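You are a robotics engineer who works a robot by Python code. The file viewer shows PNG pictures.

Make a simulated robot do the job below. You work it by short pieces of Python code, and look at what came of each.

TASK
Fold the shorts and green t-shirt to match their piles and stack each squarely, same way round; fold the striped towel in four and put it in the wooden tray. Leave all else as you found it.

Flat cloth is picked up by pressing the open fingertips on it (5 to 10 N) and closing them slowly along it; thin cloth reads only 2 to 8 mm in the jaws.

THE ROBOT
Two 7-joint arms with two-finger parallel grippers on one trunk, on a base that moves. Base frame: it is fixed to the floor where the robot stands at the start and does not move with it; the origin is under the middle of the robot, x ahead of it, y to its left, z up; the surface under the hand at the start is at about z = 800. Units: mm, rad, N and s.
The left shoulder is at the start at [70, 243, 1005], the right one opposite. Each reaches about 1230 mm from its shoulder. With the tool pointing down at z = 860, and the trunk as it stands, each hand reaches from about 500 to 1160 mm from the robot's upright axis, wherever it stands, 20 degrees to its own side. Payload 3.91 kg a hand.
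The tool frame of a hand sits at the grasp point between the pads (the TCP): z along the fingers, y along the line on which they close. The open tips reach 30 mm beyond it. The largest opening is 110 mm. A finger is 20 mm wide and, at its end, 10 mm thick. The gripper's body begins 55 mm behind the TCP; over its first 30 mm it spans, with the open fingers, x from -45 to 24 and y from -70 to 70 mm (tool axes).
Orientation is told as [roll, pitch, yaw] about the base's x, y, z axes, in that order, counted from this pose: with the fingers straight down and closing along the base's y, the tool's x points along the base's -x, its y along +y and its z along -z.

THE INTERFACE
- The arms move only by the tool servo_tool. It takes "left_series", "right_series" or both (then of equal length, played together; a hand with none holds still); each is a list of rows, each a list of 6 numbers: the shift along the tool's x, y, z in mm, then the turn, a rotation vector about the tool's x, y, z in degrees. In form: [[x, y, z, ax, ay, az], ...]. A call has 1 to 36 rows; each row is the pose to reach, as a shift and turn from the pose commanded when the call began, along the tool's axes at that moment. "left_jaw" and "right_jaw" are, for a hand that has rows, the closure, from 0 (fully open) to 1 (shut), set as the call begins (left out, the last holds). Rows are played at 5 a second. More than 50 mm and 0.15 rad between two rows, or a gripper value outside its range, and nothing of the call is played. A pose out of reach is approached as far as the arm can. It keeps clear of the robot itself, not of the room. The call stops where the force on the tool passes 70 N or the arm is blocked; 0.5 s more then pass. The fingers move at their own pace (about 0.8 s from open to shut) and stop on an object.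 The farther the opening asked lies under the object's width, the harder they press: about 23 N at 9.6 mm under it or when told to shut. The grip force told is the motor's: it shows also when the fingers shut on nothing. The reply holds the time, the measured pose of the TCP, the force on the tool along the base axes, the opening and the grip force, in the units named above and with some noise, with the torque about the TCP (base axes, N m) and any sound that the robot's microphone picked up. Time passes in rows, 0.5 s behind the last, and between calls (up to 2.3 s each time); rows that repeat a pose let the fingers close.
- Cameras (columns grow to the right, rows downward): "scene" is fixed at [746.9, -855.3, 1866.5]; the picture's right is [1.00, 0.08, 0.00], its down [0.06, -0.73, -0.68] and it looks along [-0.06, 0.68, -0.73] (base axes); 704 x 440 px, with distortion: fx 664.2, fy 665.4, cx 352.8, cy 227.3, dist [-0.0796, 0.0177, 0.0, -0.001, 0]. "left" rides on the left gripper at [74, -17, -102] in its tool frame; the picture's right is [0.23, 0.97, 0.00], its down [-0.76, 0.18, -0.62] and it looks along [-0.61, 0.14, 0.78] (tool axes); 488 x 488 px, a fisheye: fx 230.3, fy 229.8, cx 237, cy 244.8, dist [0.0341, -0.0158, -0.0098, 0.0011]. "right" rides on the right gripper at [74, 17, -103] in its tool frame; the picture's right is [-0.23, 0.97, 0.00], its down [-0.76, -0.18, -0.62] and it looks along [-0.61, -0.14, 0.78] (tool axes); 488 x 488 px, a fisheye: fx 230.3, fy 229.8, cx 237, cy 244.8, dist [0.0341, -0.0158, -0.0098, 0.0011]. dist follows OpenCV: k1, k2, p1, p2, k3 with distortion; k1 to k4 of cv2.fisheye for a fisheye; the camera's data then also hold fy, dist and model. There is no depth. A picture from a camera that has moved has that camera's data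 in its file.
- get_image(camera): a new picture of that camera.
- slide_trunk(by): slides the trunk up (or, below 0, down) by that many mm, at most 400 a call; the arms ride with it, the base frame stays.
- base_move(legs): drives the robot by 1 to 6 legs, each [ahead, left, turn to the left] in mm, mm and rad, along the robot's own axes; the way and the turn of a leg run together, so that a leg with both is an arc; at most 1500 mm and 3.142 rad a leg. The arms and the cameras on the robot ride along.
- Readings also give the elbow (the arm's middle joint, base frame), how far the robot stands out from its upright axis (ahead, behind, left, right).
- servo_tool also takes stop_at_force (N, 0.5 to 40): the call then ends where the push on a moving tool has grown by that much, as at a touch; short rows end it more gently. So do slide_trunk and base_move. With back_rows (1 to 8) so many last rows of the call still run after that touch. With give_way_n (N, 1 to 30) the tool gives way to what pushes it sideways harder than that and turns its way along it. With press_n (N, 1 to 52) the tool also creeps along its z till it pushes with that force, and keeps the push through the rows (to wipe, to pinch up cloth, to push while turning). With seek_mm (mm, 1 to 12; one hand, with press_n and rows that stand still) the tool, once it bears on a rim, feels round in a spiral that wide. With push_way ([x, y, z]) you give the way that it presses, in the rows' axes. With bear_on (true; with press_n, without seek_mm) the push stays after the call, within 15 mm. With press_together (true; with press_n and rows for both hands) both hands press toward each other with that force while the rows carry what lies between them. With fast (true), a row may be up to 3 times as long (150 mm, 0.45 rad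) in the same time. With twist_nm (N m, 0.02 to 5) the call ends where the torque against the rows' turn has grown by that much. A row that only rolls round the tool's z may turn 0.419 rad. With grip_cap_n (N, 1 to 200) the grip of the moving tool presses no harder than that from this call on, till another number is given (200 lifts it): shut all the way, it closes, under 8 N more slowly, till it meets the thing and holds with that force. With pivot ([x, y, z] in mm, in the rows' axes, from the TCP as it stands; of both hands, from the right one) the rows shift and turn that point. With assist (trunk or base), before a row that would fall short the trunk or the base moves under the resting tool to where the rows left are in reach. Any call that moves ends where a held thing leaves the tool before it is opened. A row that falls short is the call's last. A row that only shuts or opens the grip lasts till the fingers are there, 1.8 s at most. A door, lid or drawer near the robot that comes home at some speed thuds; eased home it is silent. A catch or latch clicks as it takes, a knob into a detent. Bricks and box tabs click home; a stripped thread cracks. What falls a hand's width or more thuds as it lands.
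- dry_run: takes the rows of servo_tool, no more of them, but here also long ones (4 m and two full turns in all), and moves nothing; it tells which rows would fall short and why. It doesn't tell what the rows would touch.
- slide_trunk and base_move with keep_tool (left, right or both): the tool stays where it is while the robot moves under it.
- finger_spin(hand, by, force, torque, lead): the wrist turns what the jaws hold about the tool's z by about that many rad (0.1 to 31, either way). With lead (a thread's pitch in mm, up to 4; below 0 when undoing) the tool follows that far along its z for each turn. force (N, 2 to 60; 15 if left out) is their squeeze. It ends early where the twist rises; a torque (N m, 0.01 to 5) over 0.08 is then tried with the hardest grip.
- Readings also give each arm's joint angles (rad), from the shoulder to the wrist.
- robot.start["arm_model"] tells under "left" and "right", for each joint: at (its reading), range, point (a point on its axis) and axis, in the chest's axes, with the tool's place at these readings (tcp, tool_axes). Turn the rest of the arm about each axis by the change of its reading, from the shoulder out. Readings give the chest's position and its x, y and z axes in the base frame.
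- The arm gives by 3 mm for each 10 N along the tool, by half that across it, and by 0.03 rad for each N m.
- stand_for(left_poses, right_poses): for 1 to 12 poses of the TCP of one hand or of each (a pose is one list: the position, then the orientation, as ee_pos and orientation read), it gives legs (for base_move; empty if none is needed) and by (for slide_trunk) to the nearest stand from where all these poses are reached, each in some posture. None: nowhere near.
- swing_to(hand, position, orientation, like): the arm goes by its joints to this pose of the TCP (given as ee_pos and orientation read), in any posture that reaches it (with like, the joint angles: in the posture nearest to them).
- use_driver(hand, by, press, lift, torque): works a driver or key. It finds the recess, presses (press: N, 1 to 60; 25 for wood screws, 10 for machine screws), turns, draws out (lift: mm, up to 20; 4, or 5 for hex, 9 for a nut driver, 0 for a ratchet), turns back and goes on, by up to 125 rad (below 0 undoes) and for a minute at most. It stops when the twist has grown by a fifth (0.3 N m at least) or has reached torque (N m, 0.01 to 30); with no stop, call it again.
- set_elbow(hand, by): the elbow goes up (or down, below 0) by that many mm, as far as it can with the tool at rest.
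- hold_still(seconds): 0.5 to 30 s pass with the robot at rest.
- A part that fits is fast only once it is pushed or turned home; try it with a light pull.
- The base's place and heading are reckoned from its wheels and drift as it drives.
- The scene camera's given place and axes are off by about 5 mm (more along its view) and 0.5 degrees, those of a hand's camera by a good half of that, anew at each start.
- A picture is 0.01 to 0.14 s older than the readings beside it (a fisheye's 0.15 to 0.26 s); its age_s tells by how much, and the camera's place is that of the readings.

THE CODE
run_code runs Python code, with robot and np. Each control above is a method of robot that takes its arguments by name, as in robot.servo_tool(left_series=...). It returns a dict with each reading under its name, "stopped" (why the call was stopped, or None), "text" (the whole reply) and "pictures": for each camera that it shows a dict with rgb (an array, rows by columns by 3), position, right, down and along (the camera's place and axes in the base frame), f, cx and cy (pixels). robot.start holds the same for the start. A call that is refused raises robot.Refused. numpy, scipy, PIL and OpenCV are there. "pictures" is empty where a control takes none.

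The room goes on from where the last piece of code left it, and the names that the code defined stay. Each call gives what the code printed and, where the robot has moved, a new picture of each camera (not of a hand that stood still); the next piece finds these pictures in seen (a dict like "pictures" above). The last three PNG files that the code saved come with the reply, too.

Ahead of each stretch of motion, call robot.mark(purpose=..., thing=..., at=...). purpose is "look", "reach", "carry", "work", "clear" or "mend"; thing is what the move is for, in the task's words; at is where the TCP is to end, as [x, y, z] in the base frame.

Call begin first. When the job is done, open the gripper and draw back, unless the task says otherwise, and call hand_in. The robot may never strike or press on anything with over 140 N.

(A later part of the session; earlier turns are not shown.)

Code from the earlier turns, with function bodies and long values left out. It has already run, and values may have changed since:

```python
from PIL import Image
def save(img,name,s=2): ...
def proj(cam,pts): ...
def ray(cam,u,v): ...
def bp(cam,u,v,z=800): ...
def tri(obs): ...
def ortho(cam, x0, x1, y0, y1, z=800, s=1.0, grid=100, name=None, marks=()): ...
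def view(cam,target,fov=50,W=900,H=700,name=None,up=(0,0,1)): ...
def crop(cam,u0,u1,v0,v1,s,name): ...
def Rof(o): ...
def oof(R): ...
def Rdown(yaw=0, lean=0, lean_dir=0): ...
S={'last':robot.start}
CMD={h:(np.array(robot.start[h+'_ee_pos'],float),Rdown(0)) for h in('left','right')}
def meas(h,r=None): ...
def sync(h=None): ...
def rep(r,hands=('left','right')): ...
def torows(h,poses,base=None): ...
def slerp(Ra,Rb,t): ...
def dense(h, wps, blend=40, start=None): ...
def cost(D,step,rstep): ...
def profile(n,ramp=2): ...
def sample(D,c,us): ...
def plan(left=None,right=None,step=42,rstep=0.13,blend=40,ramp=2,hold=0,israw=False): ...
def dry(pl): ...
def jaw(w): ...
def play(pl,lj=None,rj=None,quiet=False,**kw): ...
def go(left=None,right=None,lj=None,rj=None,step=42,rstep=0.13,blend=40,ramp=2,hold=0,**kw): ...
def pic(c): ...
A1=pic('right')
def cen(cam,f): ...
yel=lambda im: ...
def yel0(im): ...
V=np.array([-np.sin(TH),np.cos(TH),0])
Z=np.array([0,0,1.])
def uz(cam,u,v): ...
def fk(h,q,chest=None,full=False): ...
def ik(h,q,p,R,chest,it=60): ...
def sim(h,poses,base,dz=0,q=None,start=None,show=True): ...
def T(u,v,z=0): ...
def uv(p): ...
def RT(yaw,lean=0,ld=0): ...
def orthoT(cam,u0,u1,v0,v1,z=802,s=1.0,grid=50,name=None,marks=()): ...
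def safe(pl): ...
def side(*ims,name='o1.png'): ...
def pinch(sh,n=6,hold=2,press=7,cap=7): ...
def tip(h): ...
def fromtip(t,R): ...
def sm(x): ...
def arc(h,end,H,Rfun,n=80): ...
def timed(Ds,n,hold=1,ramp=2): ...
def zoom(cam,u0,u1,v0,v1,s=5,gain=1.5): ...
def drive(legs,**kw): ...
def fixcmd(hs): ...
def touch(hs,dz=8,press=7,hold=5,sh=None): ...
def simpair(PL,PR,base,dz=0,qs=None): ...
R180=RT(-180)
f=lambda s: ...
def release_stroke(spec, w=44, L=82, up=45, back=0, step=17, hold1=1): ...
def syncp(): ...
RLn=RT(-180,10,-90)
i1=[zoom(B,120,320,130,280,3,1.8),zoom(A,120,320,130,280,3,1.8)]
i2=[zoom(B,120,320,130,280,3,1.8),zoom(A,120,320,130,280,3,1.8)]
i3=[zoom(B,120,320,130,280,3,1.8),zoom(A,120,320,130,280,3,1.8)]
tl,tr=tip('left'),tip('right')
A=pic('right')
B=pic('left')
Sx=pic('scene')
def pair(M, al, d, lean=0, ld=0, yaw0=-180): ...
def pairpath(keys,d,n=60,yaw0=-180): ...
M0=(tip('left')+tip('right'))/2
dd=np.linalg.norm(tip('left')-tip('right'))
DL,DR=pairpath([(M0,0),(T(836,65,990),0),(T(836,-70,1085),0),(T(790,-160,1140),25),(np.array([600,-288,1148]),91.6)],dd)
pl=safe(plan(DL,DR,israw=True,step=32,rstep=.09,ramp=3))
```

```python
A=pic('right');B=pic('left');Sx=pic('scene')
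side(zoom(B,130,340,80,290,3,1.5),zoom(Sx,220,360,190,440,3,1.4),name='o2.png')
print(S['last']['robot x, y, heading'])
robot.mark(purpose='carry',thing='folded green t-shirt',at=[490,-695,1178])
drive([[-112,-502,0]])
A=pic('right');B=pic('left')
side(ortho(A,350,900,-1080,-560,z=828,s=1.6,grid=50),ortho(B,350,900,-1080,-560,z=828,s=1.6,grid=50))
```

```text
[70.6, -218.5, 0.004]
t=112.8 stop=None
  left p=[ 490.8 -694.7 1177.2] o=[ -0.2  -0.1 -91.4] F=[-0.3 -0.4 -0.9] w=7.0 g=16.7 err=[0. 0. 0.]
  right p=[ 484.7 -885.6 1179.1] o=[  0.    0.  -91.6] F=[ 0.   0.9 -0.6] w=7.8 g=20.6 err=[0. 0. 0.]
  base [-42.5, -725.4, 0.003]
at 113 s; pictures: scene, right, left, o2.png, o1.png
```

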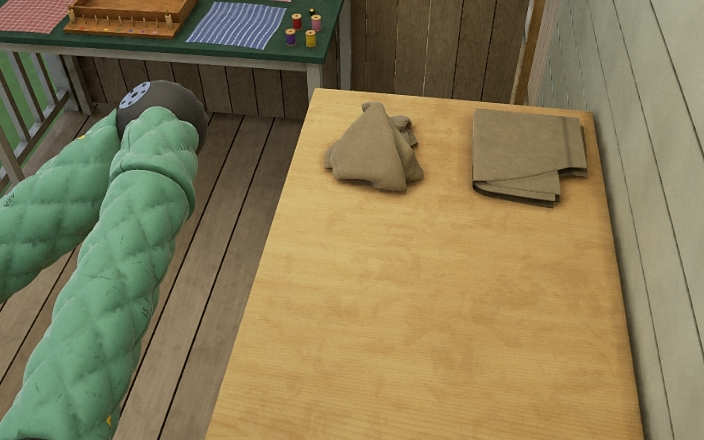

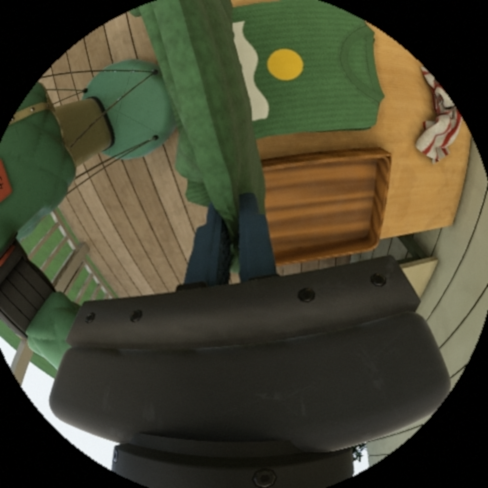

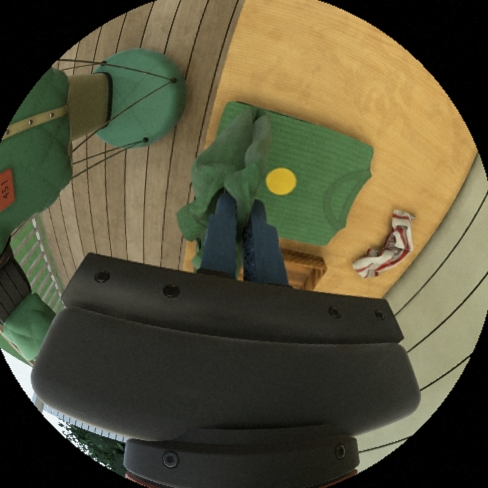

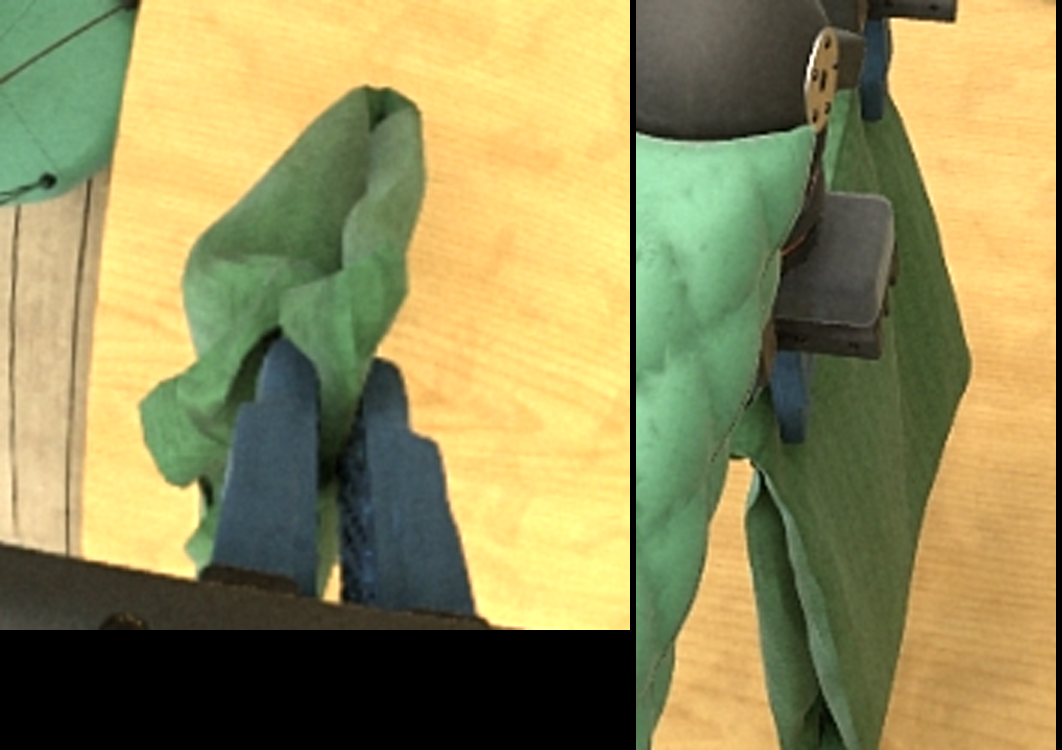

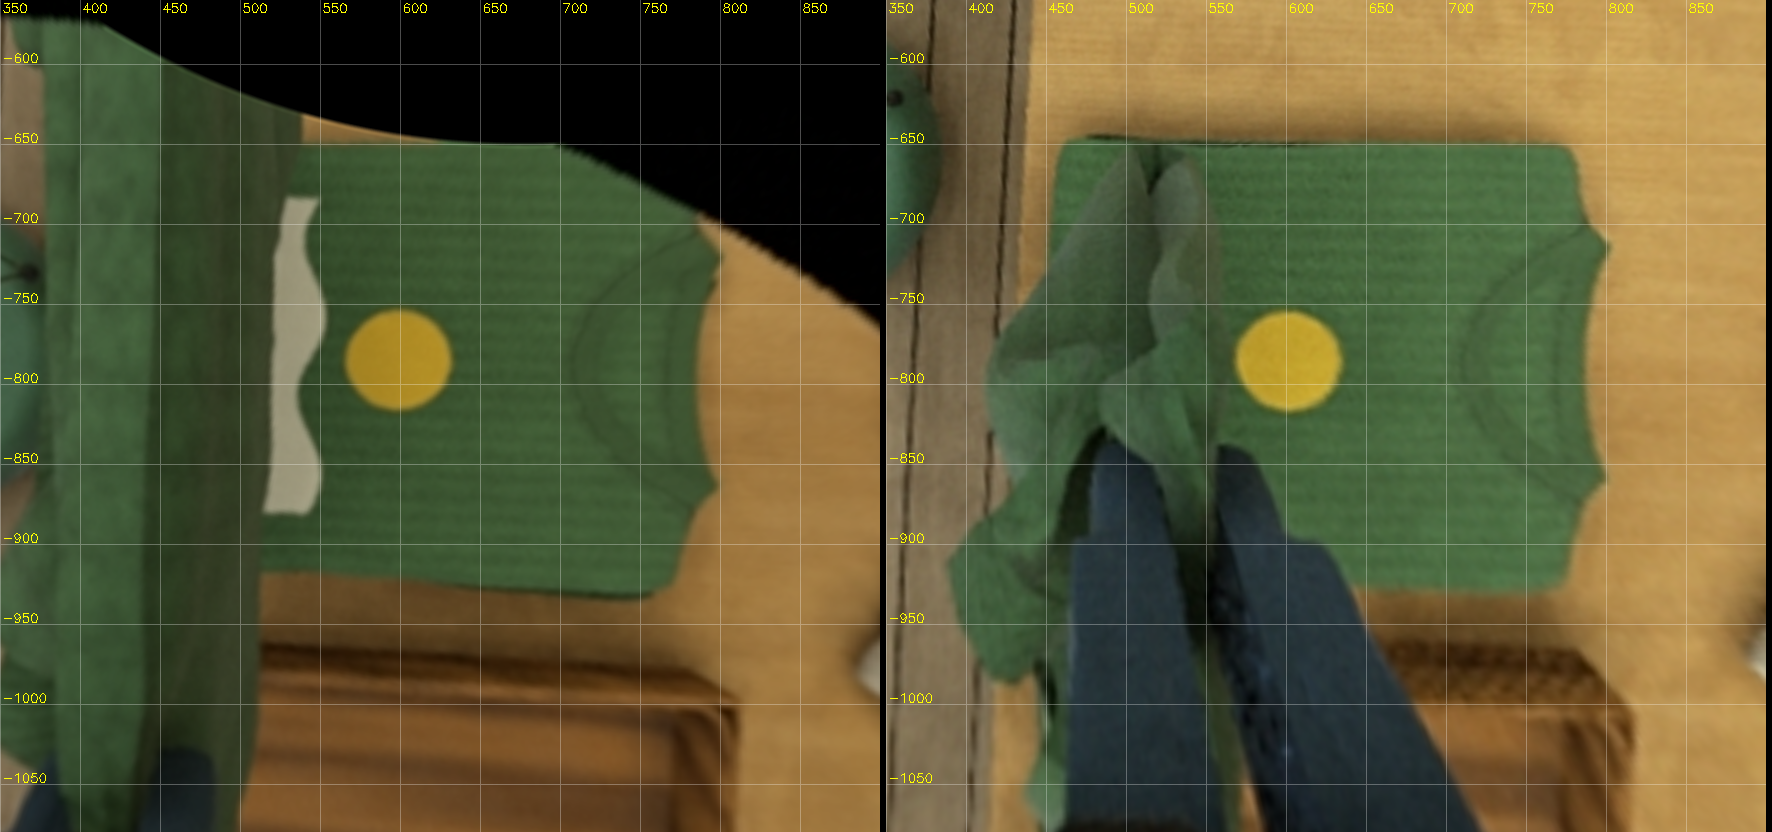

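```python
M0=(tip('left')+tip('right'))/2;print(M0)
def mpt(x,z): return np.array([x,-784-(x-450)*0.022,z])
AL=91.8
DL,DR=pairpath([(M0,AL),(mpt(456,1122),AL),(mpt(490,1092),AL),(mpt(560,1040),AL),(mpt(612,992),AL)],dd)
robot.mark(purpose='carry',thing='folded green t-shirt',at=[612,-693,1022])
r=play(safe(plan(DL,DR,israw=True,step=16,ramp=2)))
A=pic('right');B=pic('left')
side(ortho(A,350,900,-1080,-560,z=835,s=1.6,grid=50),ortho(B,350,900,-1080,-560,z=835,s=1.6,grid=50))
```

```text
[ 487.70428721 -790.178902   1148.1500975 ]
t=117.9 stop=None
  left p=[ 614.6 -692.5 1021.3] o=[  0.    0.  -91.5] F=[-0.1 -0.3 -0.4] w=7.0 g=17.5 err=[ 0.1  0.2 -0.7]
  right p=[ 609.8 -882.9 1022.3] o=[  0.    0.  -91.6] F=[ 0.4  0.9 -0.4] w=7.8 g=21.3 err=[ 0.3 -0.4  0.3]
  > left joints allow a turn about the tool's z of: [2.793, -3.316]
  > right joints allow a turn about the tool's z of: [3.316, -2.618]
at 118 s; pictures: scene, right, left, o1.png
```

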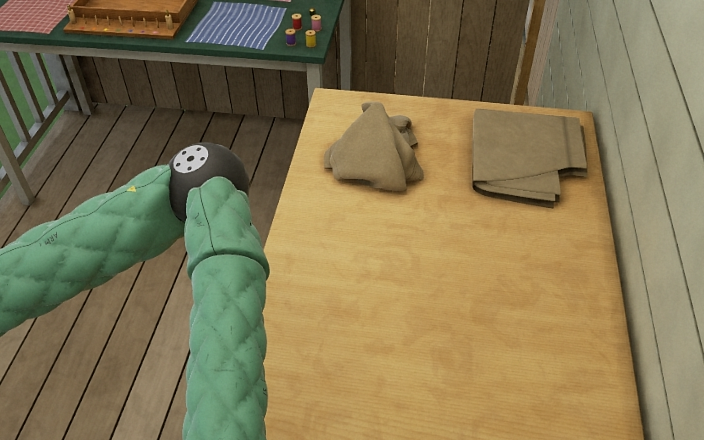

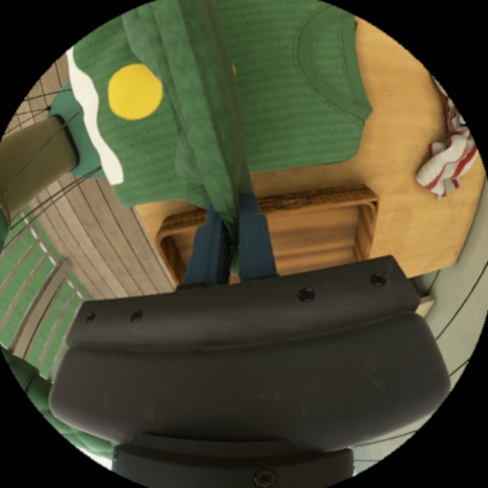

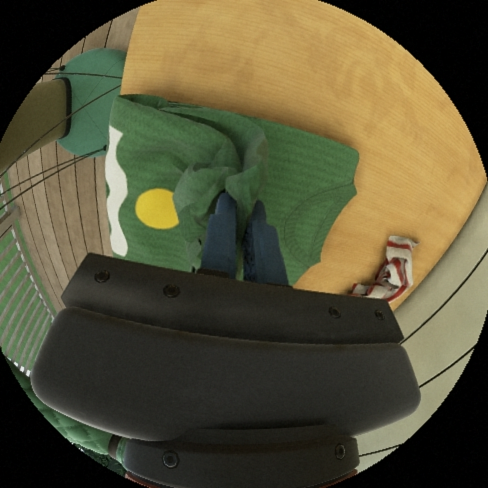

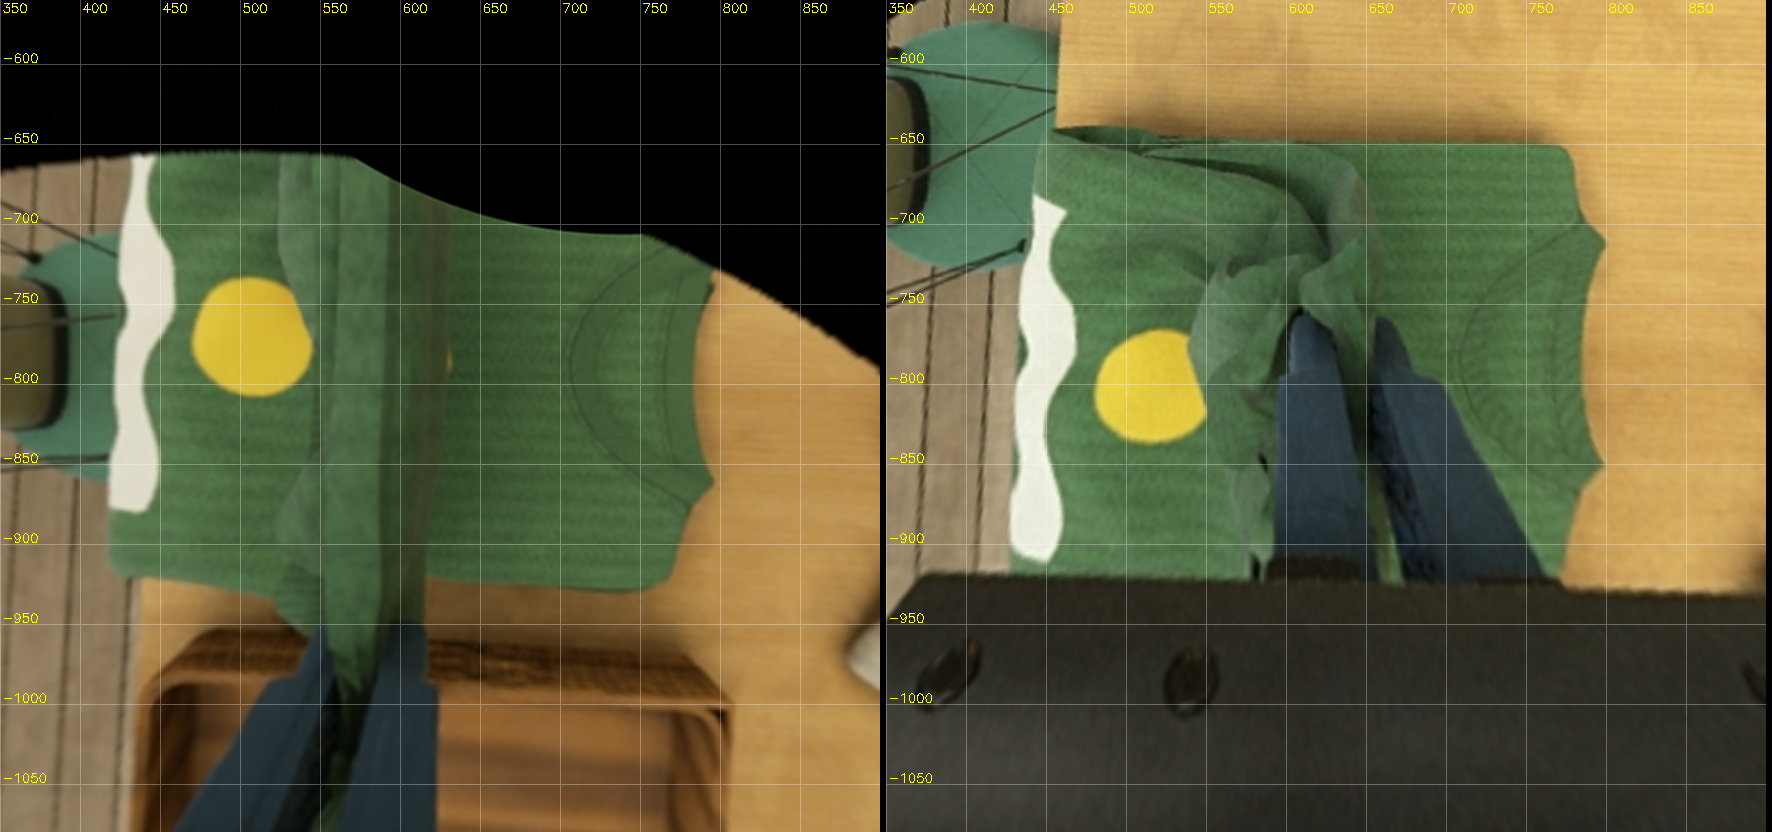

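```python
M0=(tip('left')+tip('right'))/2
DL,DR=pairpath([(M0,AL,0,180),(mpt(665,940),AL,3,180),(mpt(705,890),AL,10,180),(mpt(726,858),AL,15,180)],dd)
robot.mark(purpose='carry',thing='folded green t-shirt',at=[735,-695,887])
r=play(safe(plan(DL,DR,israw=True,step=16,ramp=2)))
A=pic('right');B=pic('left')
side(ortho(A,350,900,-1080,-560,z=845,s=1.6,grid=50),ortho(B,350,900,-1080,-560,z=845,s=1.6,grid=50))
```

```text
t=121.5 stop=None
  left p=[ 736.3 -695.2  887.4] o=[-14.8   0.3 -91.3] F=[-0.9  0.1  1.8] w=7.3 g=18.2 err=[0.1 0.4 0.4]
  right p=[ 731.9 -885.6  887.9] o=[-14.9   0.5 -91.8] F=[0.1 1.5 2. ] w=7.8 g=21.0 err=[ 0.6 -0.2  0.9]
  > left joints allow a turn about the tool's z of: [2.443, -3.84]
  > right joints allow a turn about the tool's z of: [3.491, -2.443]
at 122 s; pictures: scene, right, left, o1.png
```

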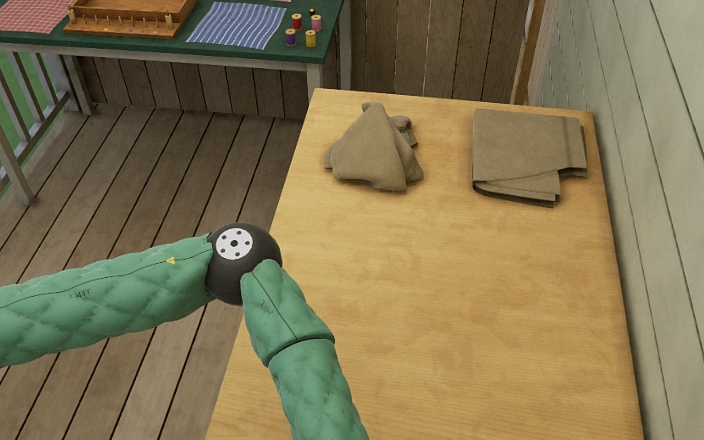

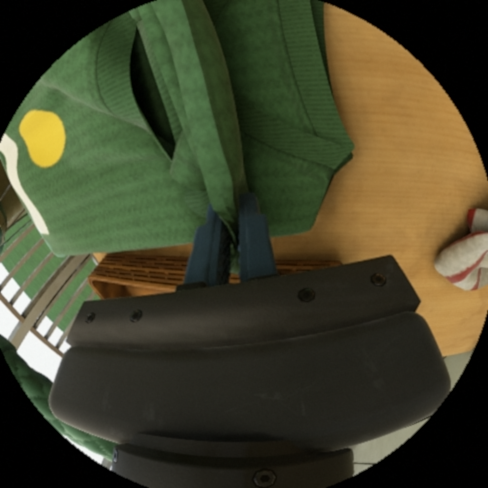

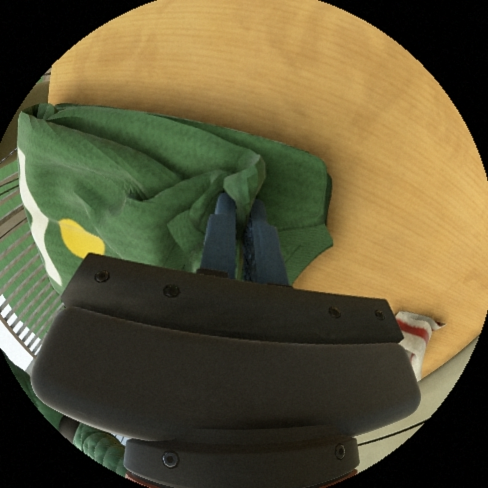

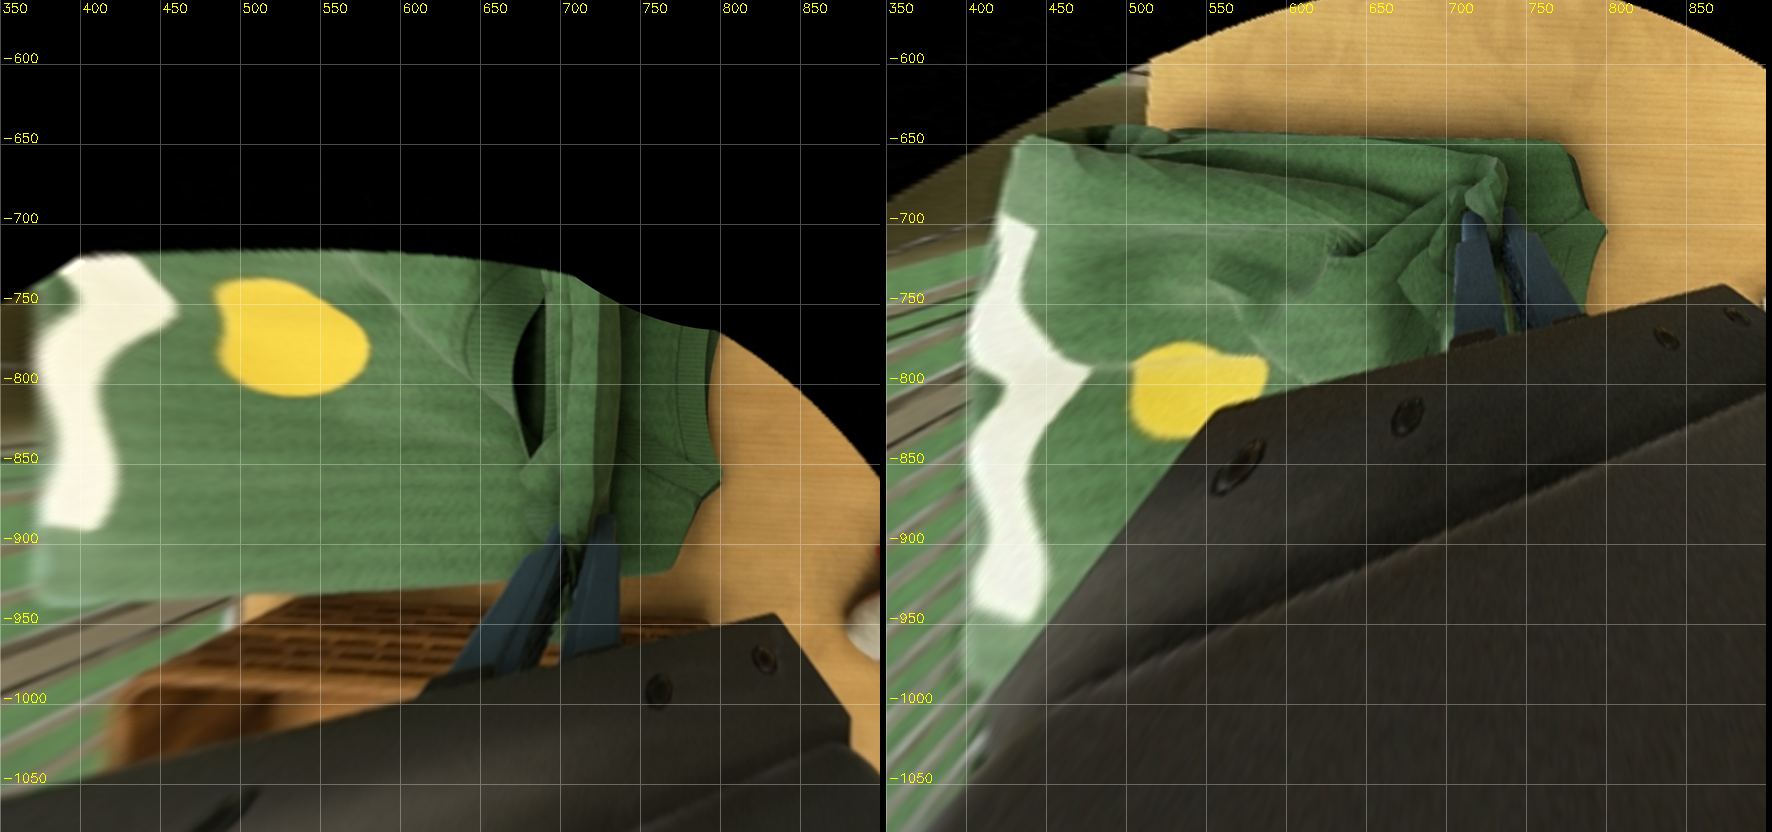

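```python
def trio(*obs):
    # obs: (cam, x,y,z) points read from rectified views
    return tri([(c,*proj(c,np.array([x,y,z],float))) for c,x,y,z in obs])
print(A['position'],B['position'])
print('wave end',trio((A,412,-891,845),(B,441,-949,845)))
print('sun front',trio((A,581,-778,845),(B,588,-790,845)))
print('sun back',trio((A,487,-785,845),(B,502,-812,845)))
print('collar pile',trio((A,800,-862,845),(A1,797,-865,828)))
side(zoom(B,0,340,80,300,3,1.4),zoom(A,0,280,0,280,3,1.4))
```

```text
[ 776.6 -814.7  983.3] [ 747.2 -621.9  990.6]
wave end (array([ 515.17276334, -869.32449945,  882.2310407 ]), [np.float64(1.8135259790938434), np.float64(1.8135259790938694)])
sun front (array([ 596.35951447, -780.5575449 ,  854.33473647]), [np.float64(1.2714558211345237), np.float64(1.2714558211344906)])
sun back (array([ 530.92092515, -789.21013535,  864.11741695]), [np.float64(1.7054092685254119), np.float64(1.7054092685252176)])
collar pile (array([ 807.64787982, -876.51936996,  800.55459995]), [np.float64(0.65193891961913), np.float64(0.6519389196190956)])
at 122 s; pictures: o1.png
```

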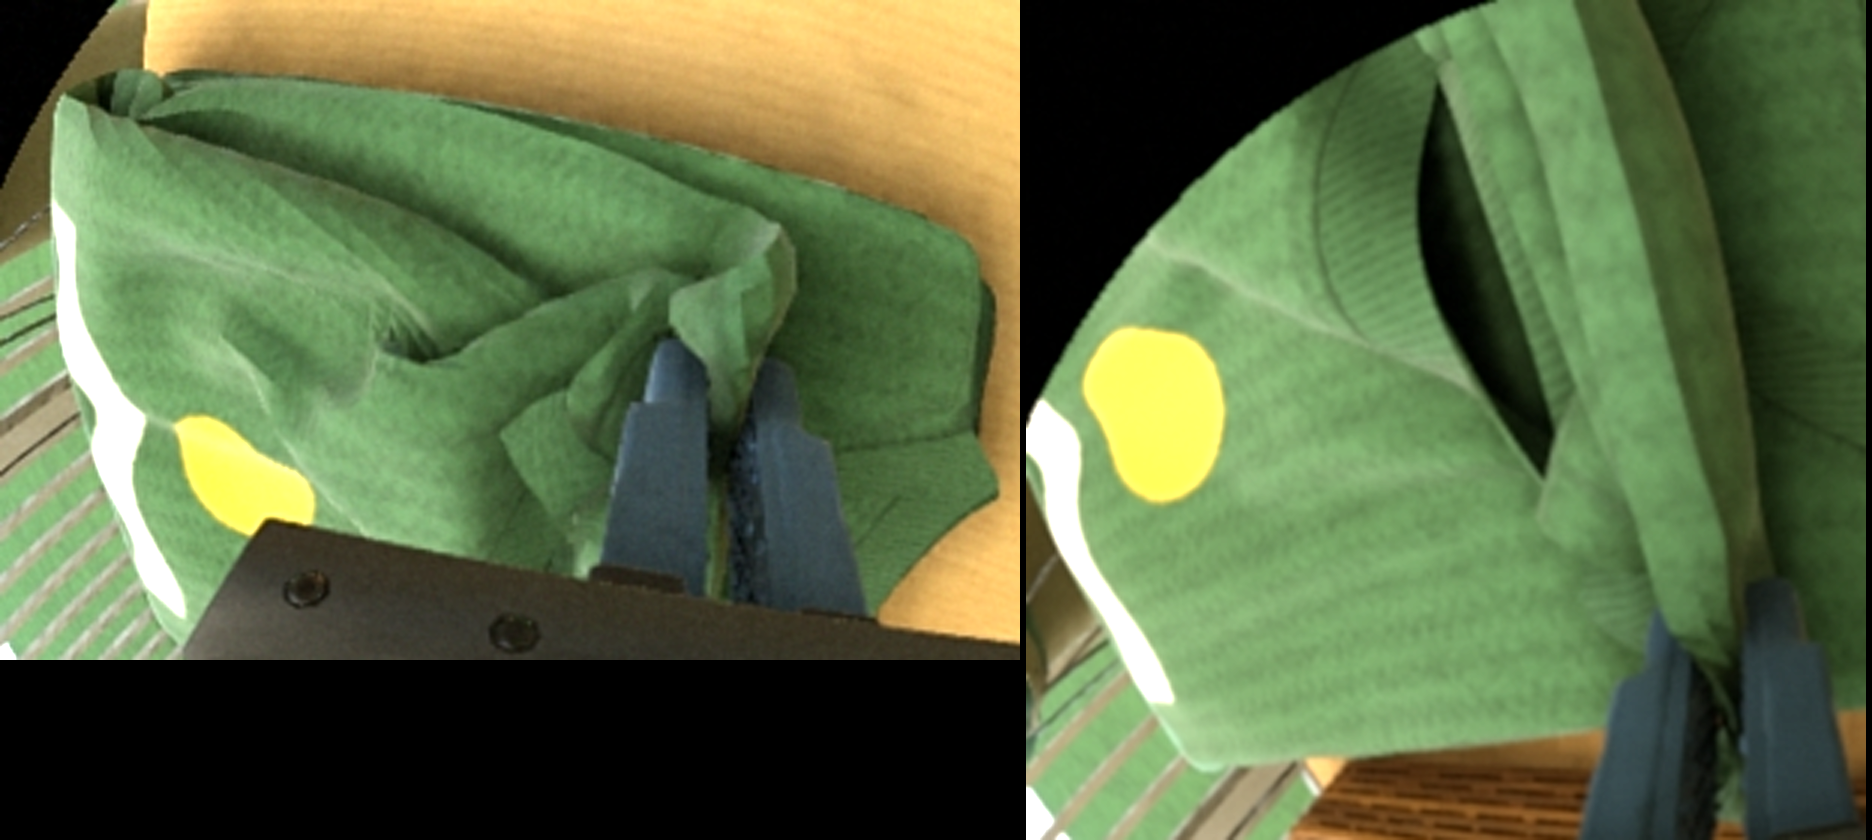

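```python
M0=(tip('left')+tip('right'))/2
DL,DR=pairpath([(M0,AL,15,180),(mpt(731,866),AL,12,180),(mpt(749,866),AL,5,180)],dd)
robot.mark(purpose='carry',thing='folded green t-shirt',at=[752,-695,896])
r=play(safe(plan(DL,DR,israw=True,step=6,rstep=.04,ramp=1,hold=1)))
A=pic('right');B=pic('left')
side(ortho(A,400,900,-1000,-600,z=850,s=1.7,grid=50),ortho(B,400,900,-1000,-600,z=850,s=1.7,grid=50))
```

```text
t=123.4 stop=None
  left p=[ 754.4 -695.7  896.2] o=[ -5.    0.2 -91.3] F=[-0.7 -0.7  0. ] w=7.1 g=18.3 err=[0.3 0.1 0.3]
  right p=[ 749.5 -885.9  895.7] o=[ -4.9   0.1 -91.6] F=[0.  0.8 0.4] w=7.8 g=20.6 err=[ 0.4 -0.3 -0.2]
  > left joints allow a turn about the tool's z of: [2.443, -3.84]
  > right joints allow a turn about the tool's z of: [3.491, -2.443]
at 124 s; pictures: scene, right, left, o1.png
```

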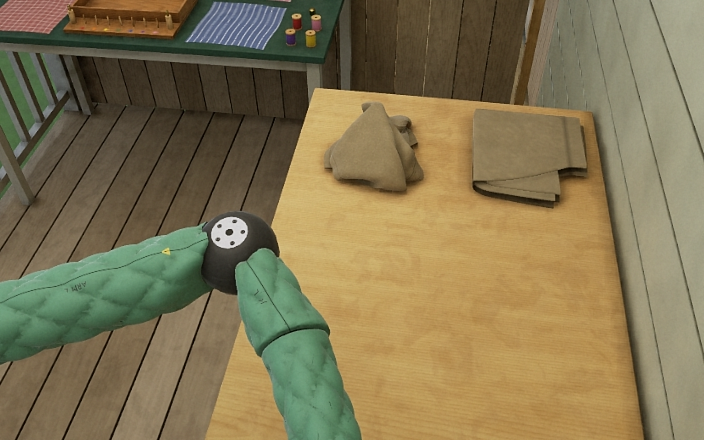

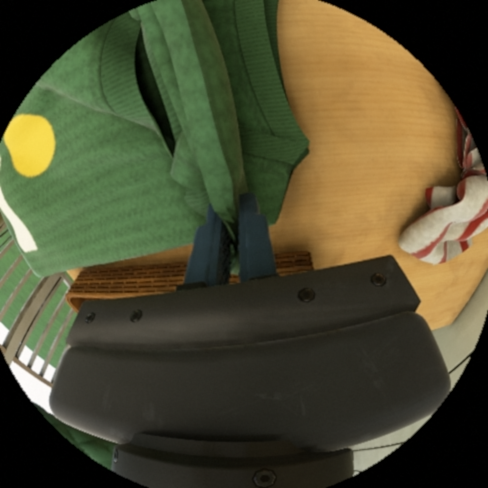

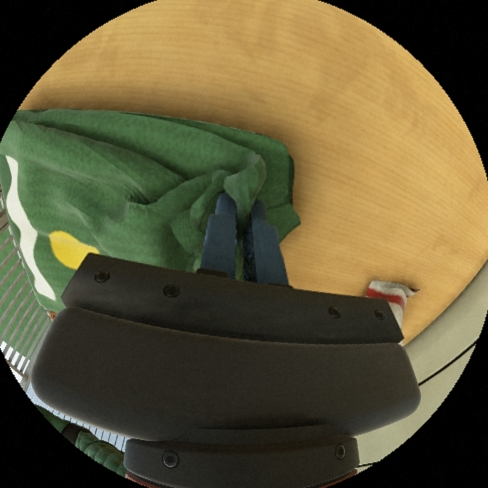

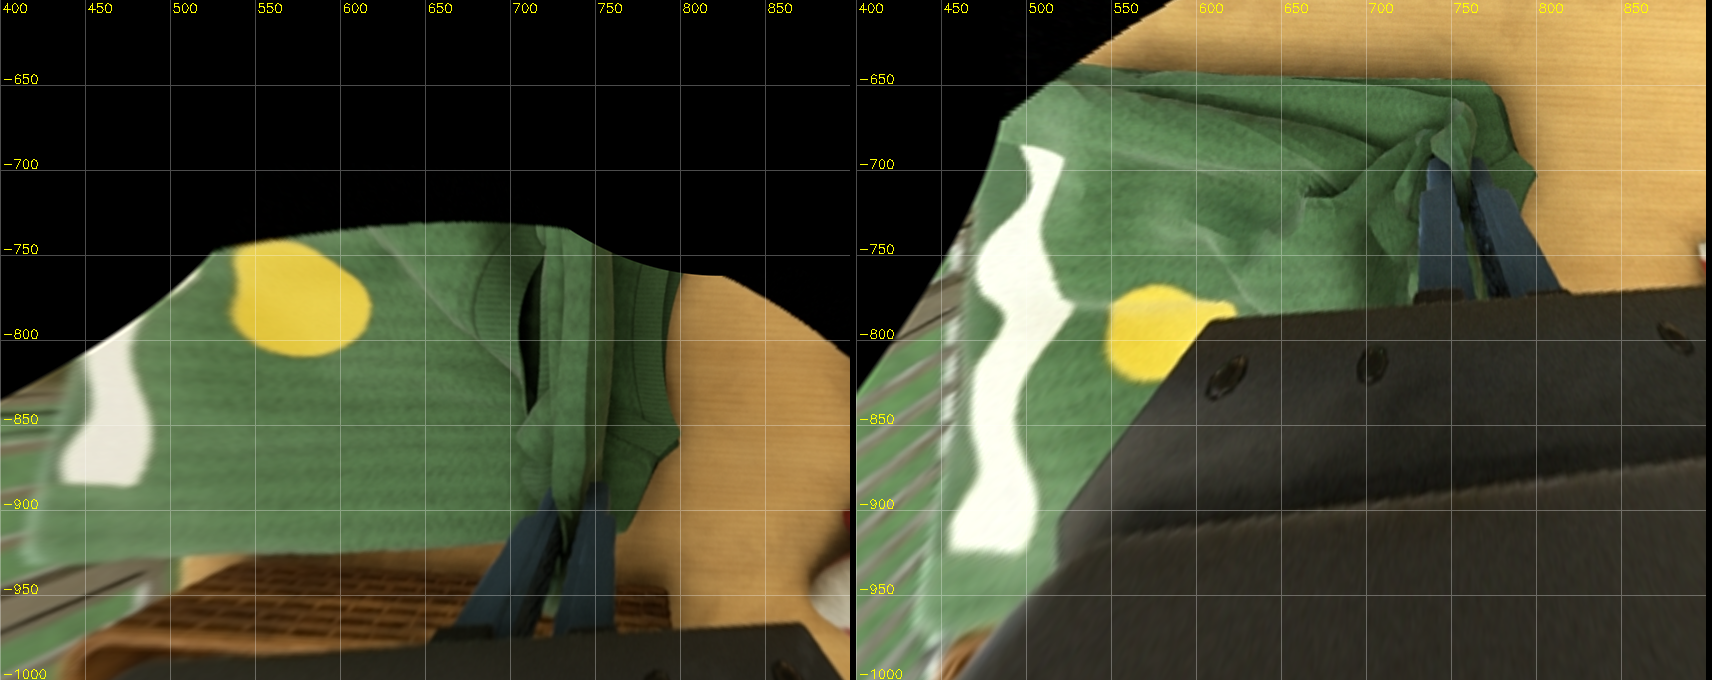

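```python
robot.mark(purpose='clear',thing='folded green t-shirt',at=[660,-695,1010])
R9=RT(-180+AL)
pL,pR=CMD['left'][0],CMD['right'][0]
pl=plan(left=[(pL+[8,0,3],R9),(pL+[12,0,45],R9),(np.array([660,-695,1010]),R9)],right=[(pR+[8,0,3],R9),(pR+[12,0,45],R9),(np.array([655,-885,1010]),R9)],step=22,blend=25,ramp=4,hold=1)
r=play(safe(pl),lj=30,rj=30)
A=pic('right');B=pic('left')
side(ortho(A,400,900,-1000,-600,z=850,s=1.7,grid=50),ortho(B,400,900,-1000,-600,z=850,s=1.7,grid=50))
side(zoom(B,60,360,70,300,3,1.4),zoom(A,30,330,0,280,3,1.4),name='o2.png')
```

```text
t=126.6 stop=None
  left p=[ 660.6 -694.9 1010.3] o=[ -0.1   0.1 -91.5] F=[ 0.1 -0.1  0.1] w=30.1 g=0.1 err=[0.6 0.1 0.3]
  right p=[ 655.1 -885.  1010.4] o=[  0.2   0.  -91.7] F=[0.6 0.4 0.1] w=29.8 g=0.0 err=[0.1 0.  0.4]
  > left joints allow a turn about the tool's z of: [2.618, -3.665]
  > right joints allow a turn about the tool's z of: [3.316, -2.618]
at 127 s; pictures: scene, right, left, o1.png, o2.png
```

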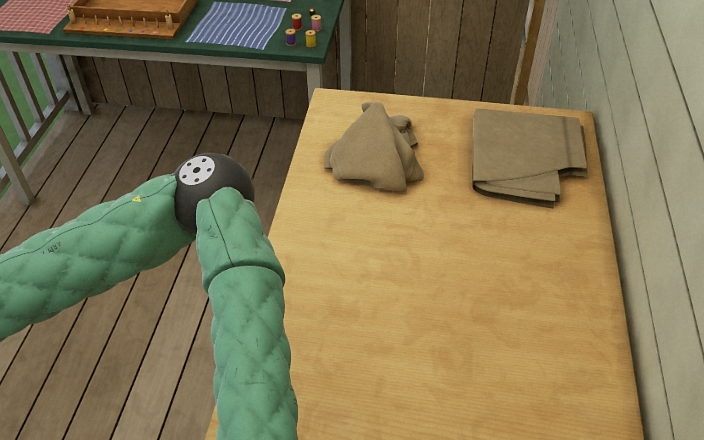

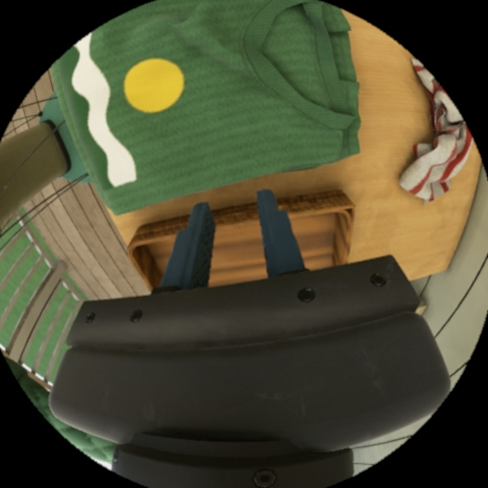

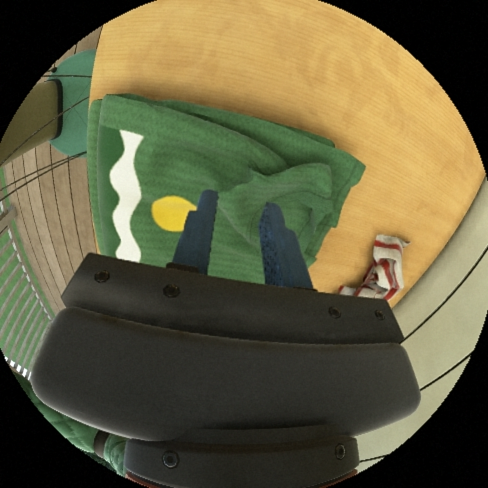

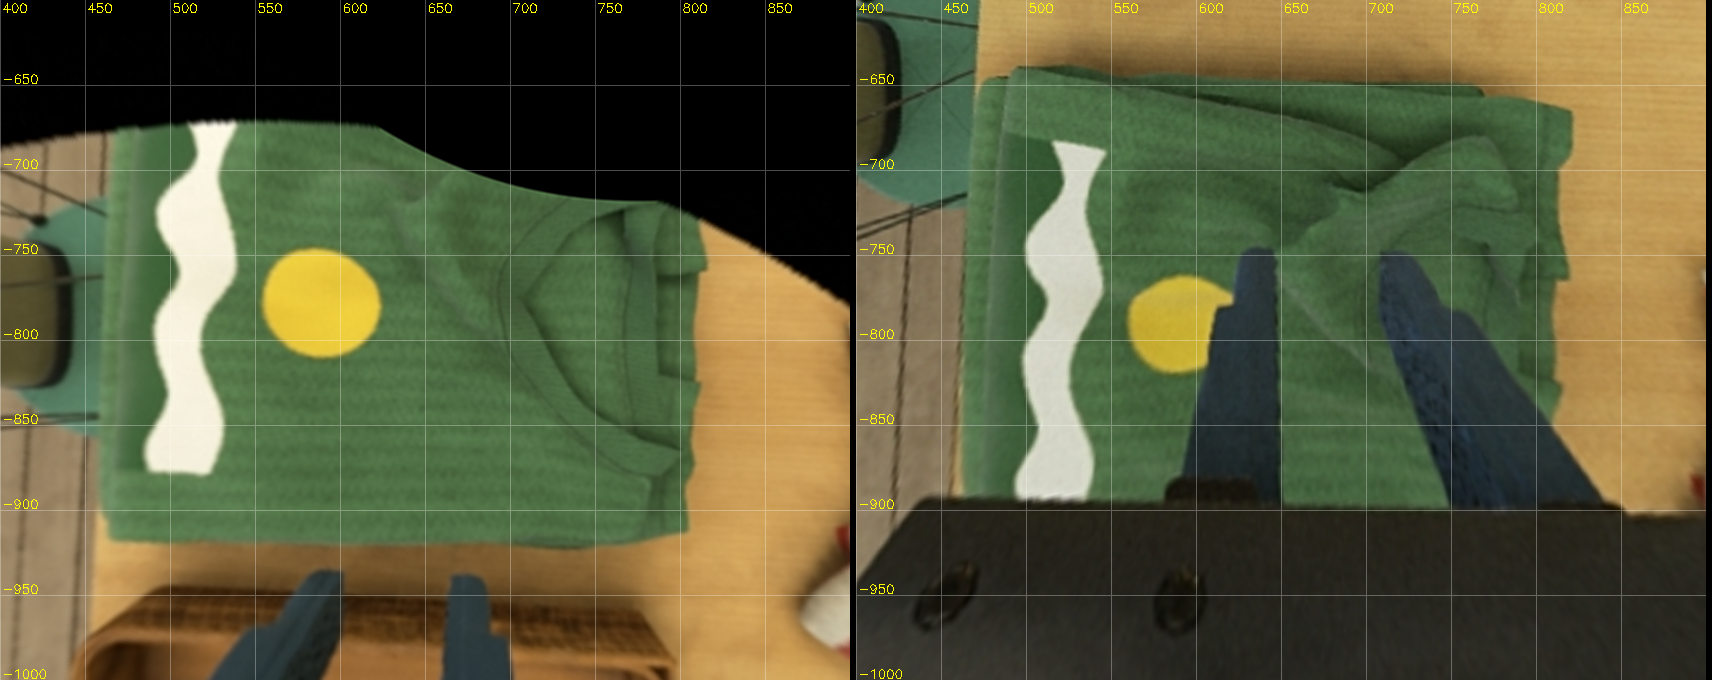

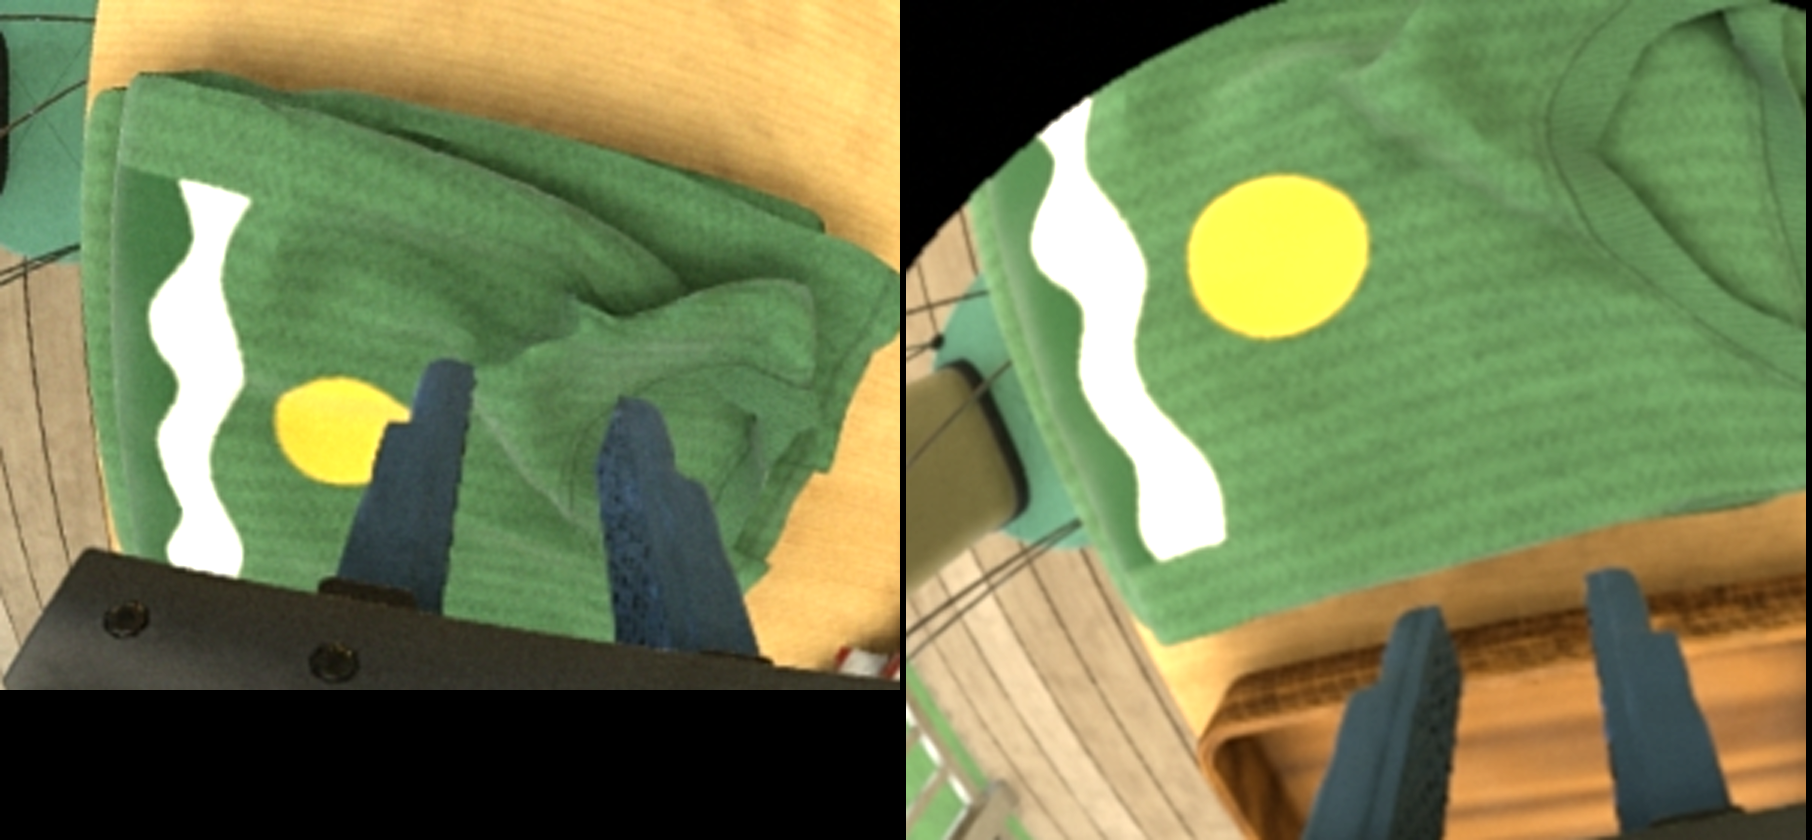

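```python
RF=RT(-88.2,68,1.8)
for b in([-120,-725],[-170,-725]):
    print(b)
    simpair([fromtip([470,-692,930],RT(-88.2,45,1.8)),fromtip([500,-692,862],RF),fromtip([420,-692,870],RF)],[fromtip([460,-880,930],RT(-88.2,45,1.8)),fromtip([490,-880,862],RF),fromtip([410,-880,870],RF)],b)
A3,B3=A,B
```

```text
[-120, -725]
left [ 449. -691.  951.] err 0 0.00 [ 1.88  0.57 -1.91  2.47  0.85 -1.53  0.4 ] margin 0.04 j4 elbow [ 405. -221. 1242.]
right [ 439. -879.  951.] err 39 0.07 [ 1.65  0.93 -1.72  2.51 -2.38  1.59  0.14] margin 0.00 j4 elbow [  303. -1377.  1135.]
   forearm gap 193
left [ 472. -691.  873.] err 0 0.00 [ 1.73  0.47 -2.15  2.45  0.22 -1.74  0.55] margin 0.07 j4 elbow [ 442. -263. 1168.]
right [ 462. -879.  873.] err 30 0.14 [ 2.02  0.54 -2.55  2.51 -2.86  1.62  0.82] margin 0.00 j4 elbow [  389. -1229.  1287.]
   forearm gap 189
left [ 392. -691.  881.] err 32 0.07 [ 1.55  0.48 -2.03  2.51  0.14 -1.97  0.46] margin 0.00 j4 elbow [ 445. -263. 1088.]
right [ 382. -879.  881.] err 99 0.21 [ 2.06  0.42 -2.57  2.51 -2.86  1.78  0.98] margin 0.00 j3 elbow [  405. -1169.  1321.]
   forearm gap 165
[-170, -725]
left [ 449. -691.  951.] err 0 0.00 [ 1.86  0.59 -1.91  2.38  0.84 -1.47  0.31] margin 0.13 j4 elbow [ 352. -210. 1233.]
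right [ 439. -879.  951.] err 0 0.00 [ 1.58  0.92 -1.64  2.49 -2.39  1.56  0.04] margin 0.03 j4 elbow [  257. -1375.  1113.]
   forearm gap 188
left [ 472. -691.  873.] err 0 0.00 [ 1.7   0.52 -2.1   2.36  0.2  -1.64  0.47] margin 0.15 j4 elbow [ 382. -239. 1154.]
right [ 462. -879.  873.] err 31 0.15 [ 1.9   0.69 -2.37  2.46 -2.86  1.54  0.59] margin 0.00 j5 elbow [  317. -1293.  1222.]
   forearm gap 189
left [ 392. -691.  881.] err 0 0.00 [ 1.64  0.5  -2.06  2.5   0.19 -1.83  0.48] margin 0.01 j4 elbow [ 390. -252. 1127.]
right [ 382. -879.  881.] err 52 0.13 [ 2.06  0.48 -2.57  2.51 -2.86  1.66  0.9 ] margin 0.00 j3 elbow [  343. -1199.  1316.]
   forearm gap 184
at 127 s; pictures: none, as the robot has not moved
```

```python
robot.mark(purpose='mend',thing='folded green t-shirt, square it on the pile',at=[425,-768,885])
drive([[-120,0,0]])
CMD['left']=(meas('left')[0],R9);CMD['right']=(meas('right')[0],R9)
pl=safe(plan(left=[fromtip([465,-735,935],RT(-88.2,40,1.8)),fromtip([450,-768,878],RF)],hold=1,step=30))
r=play(pl,lj=46)
A=pic('right');B=pic('left')
side(ortho(A,380,900,-1000,-600,z=852,s=1.7,grid=50),zoom(B,80,400,40,300,3,1.3))
```

```text
t=128.5 stop=None
  left p=[ 539.6 -695.6 1009.4] o=[ -0.2   0.2 -91.5] F=[0.1 0.2 0.1] w=30.1 g=0.1 err=[0. 0. 0.]
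  right p=[ 534.3 -886.  1009.6] o=[  0.1   0.  -91.7] F=[0.6 0.5 0. ] w=29.8 g=0.0 err=[0. 0. 0.]
  base [-163.4, -730.3, 0.003]
t=131.6 stop=None
  left p=[ 421.6 -766.9  889.6] o=[ 67.7   0.1 -91.5] F=[ 0.3  0.  -0.2] w=46.1 g=0.1 err=[-0.6  0.4  0.4]
  > left joints allow a turn about the tool's z of: [2.269, -4.189]
at 132 s; pictures: scene, right, left, o1.png
```

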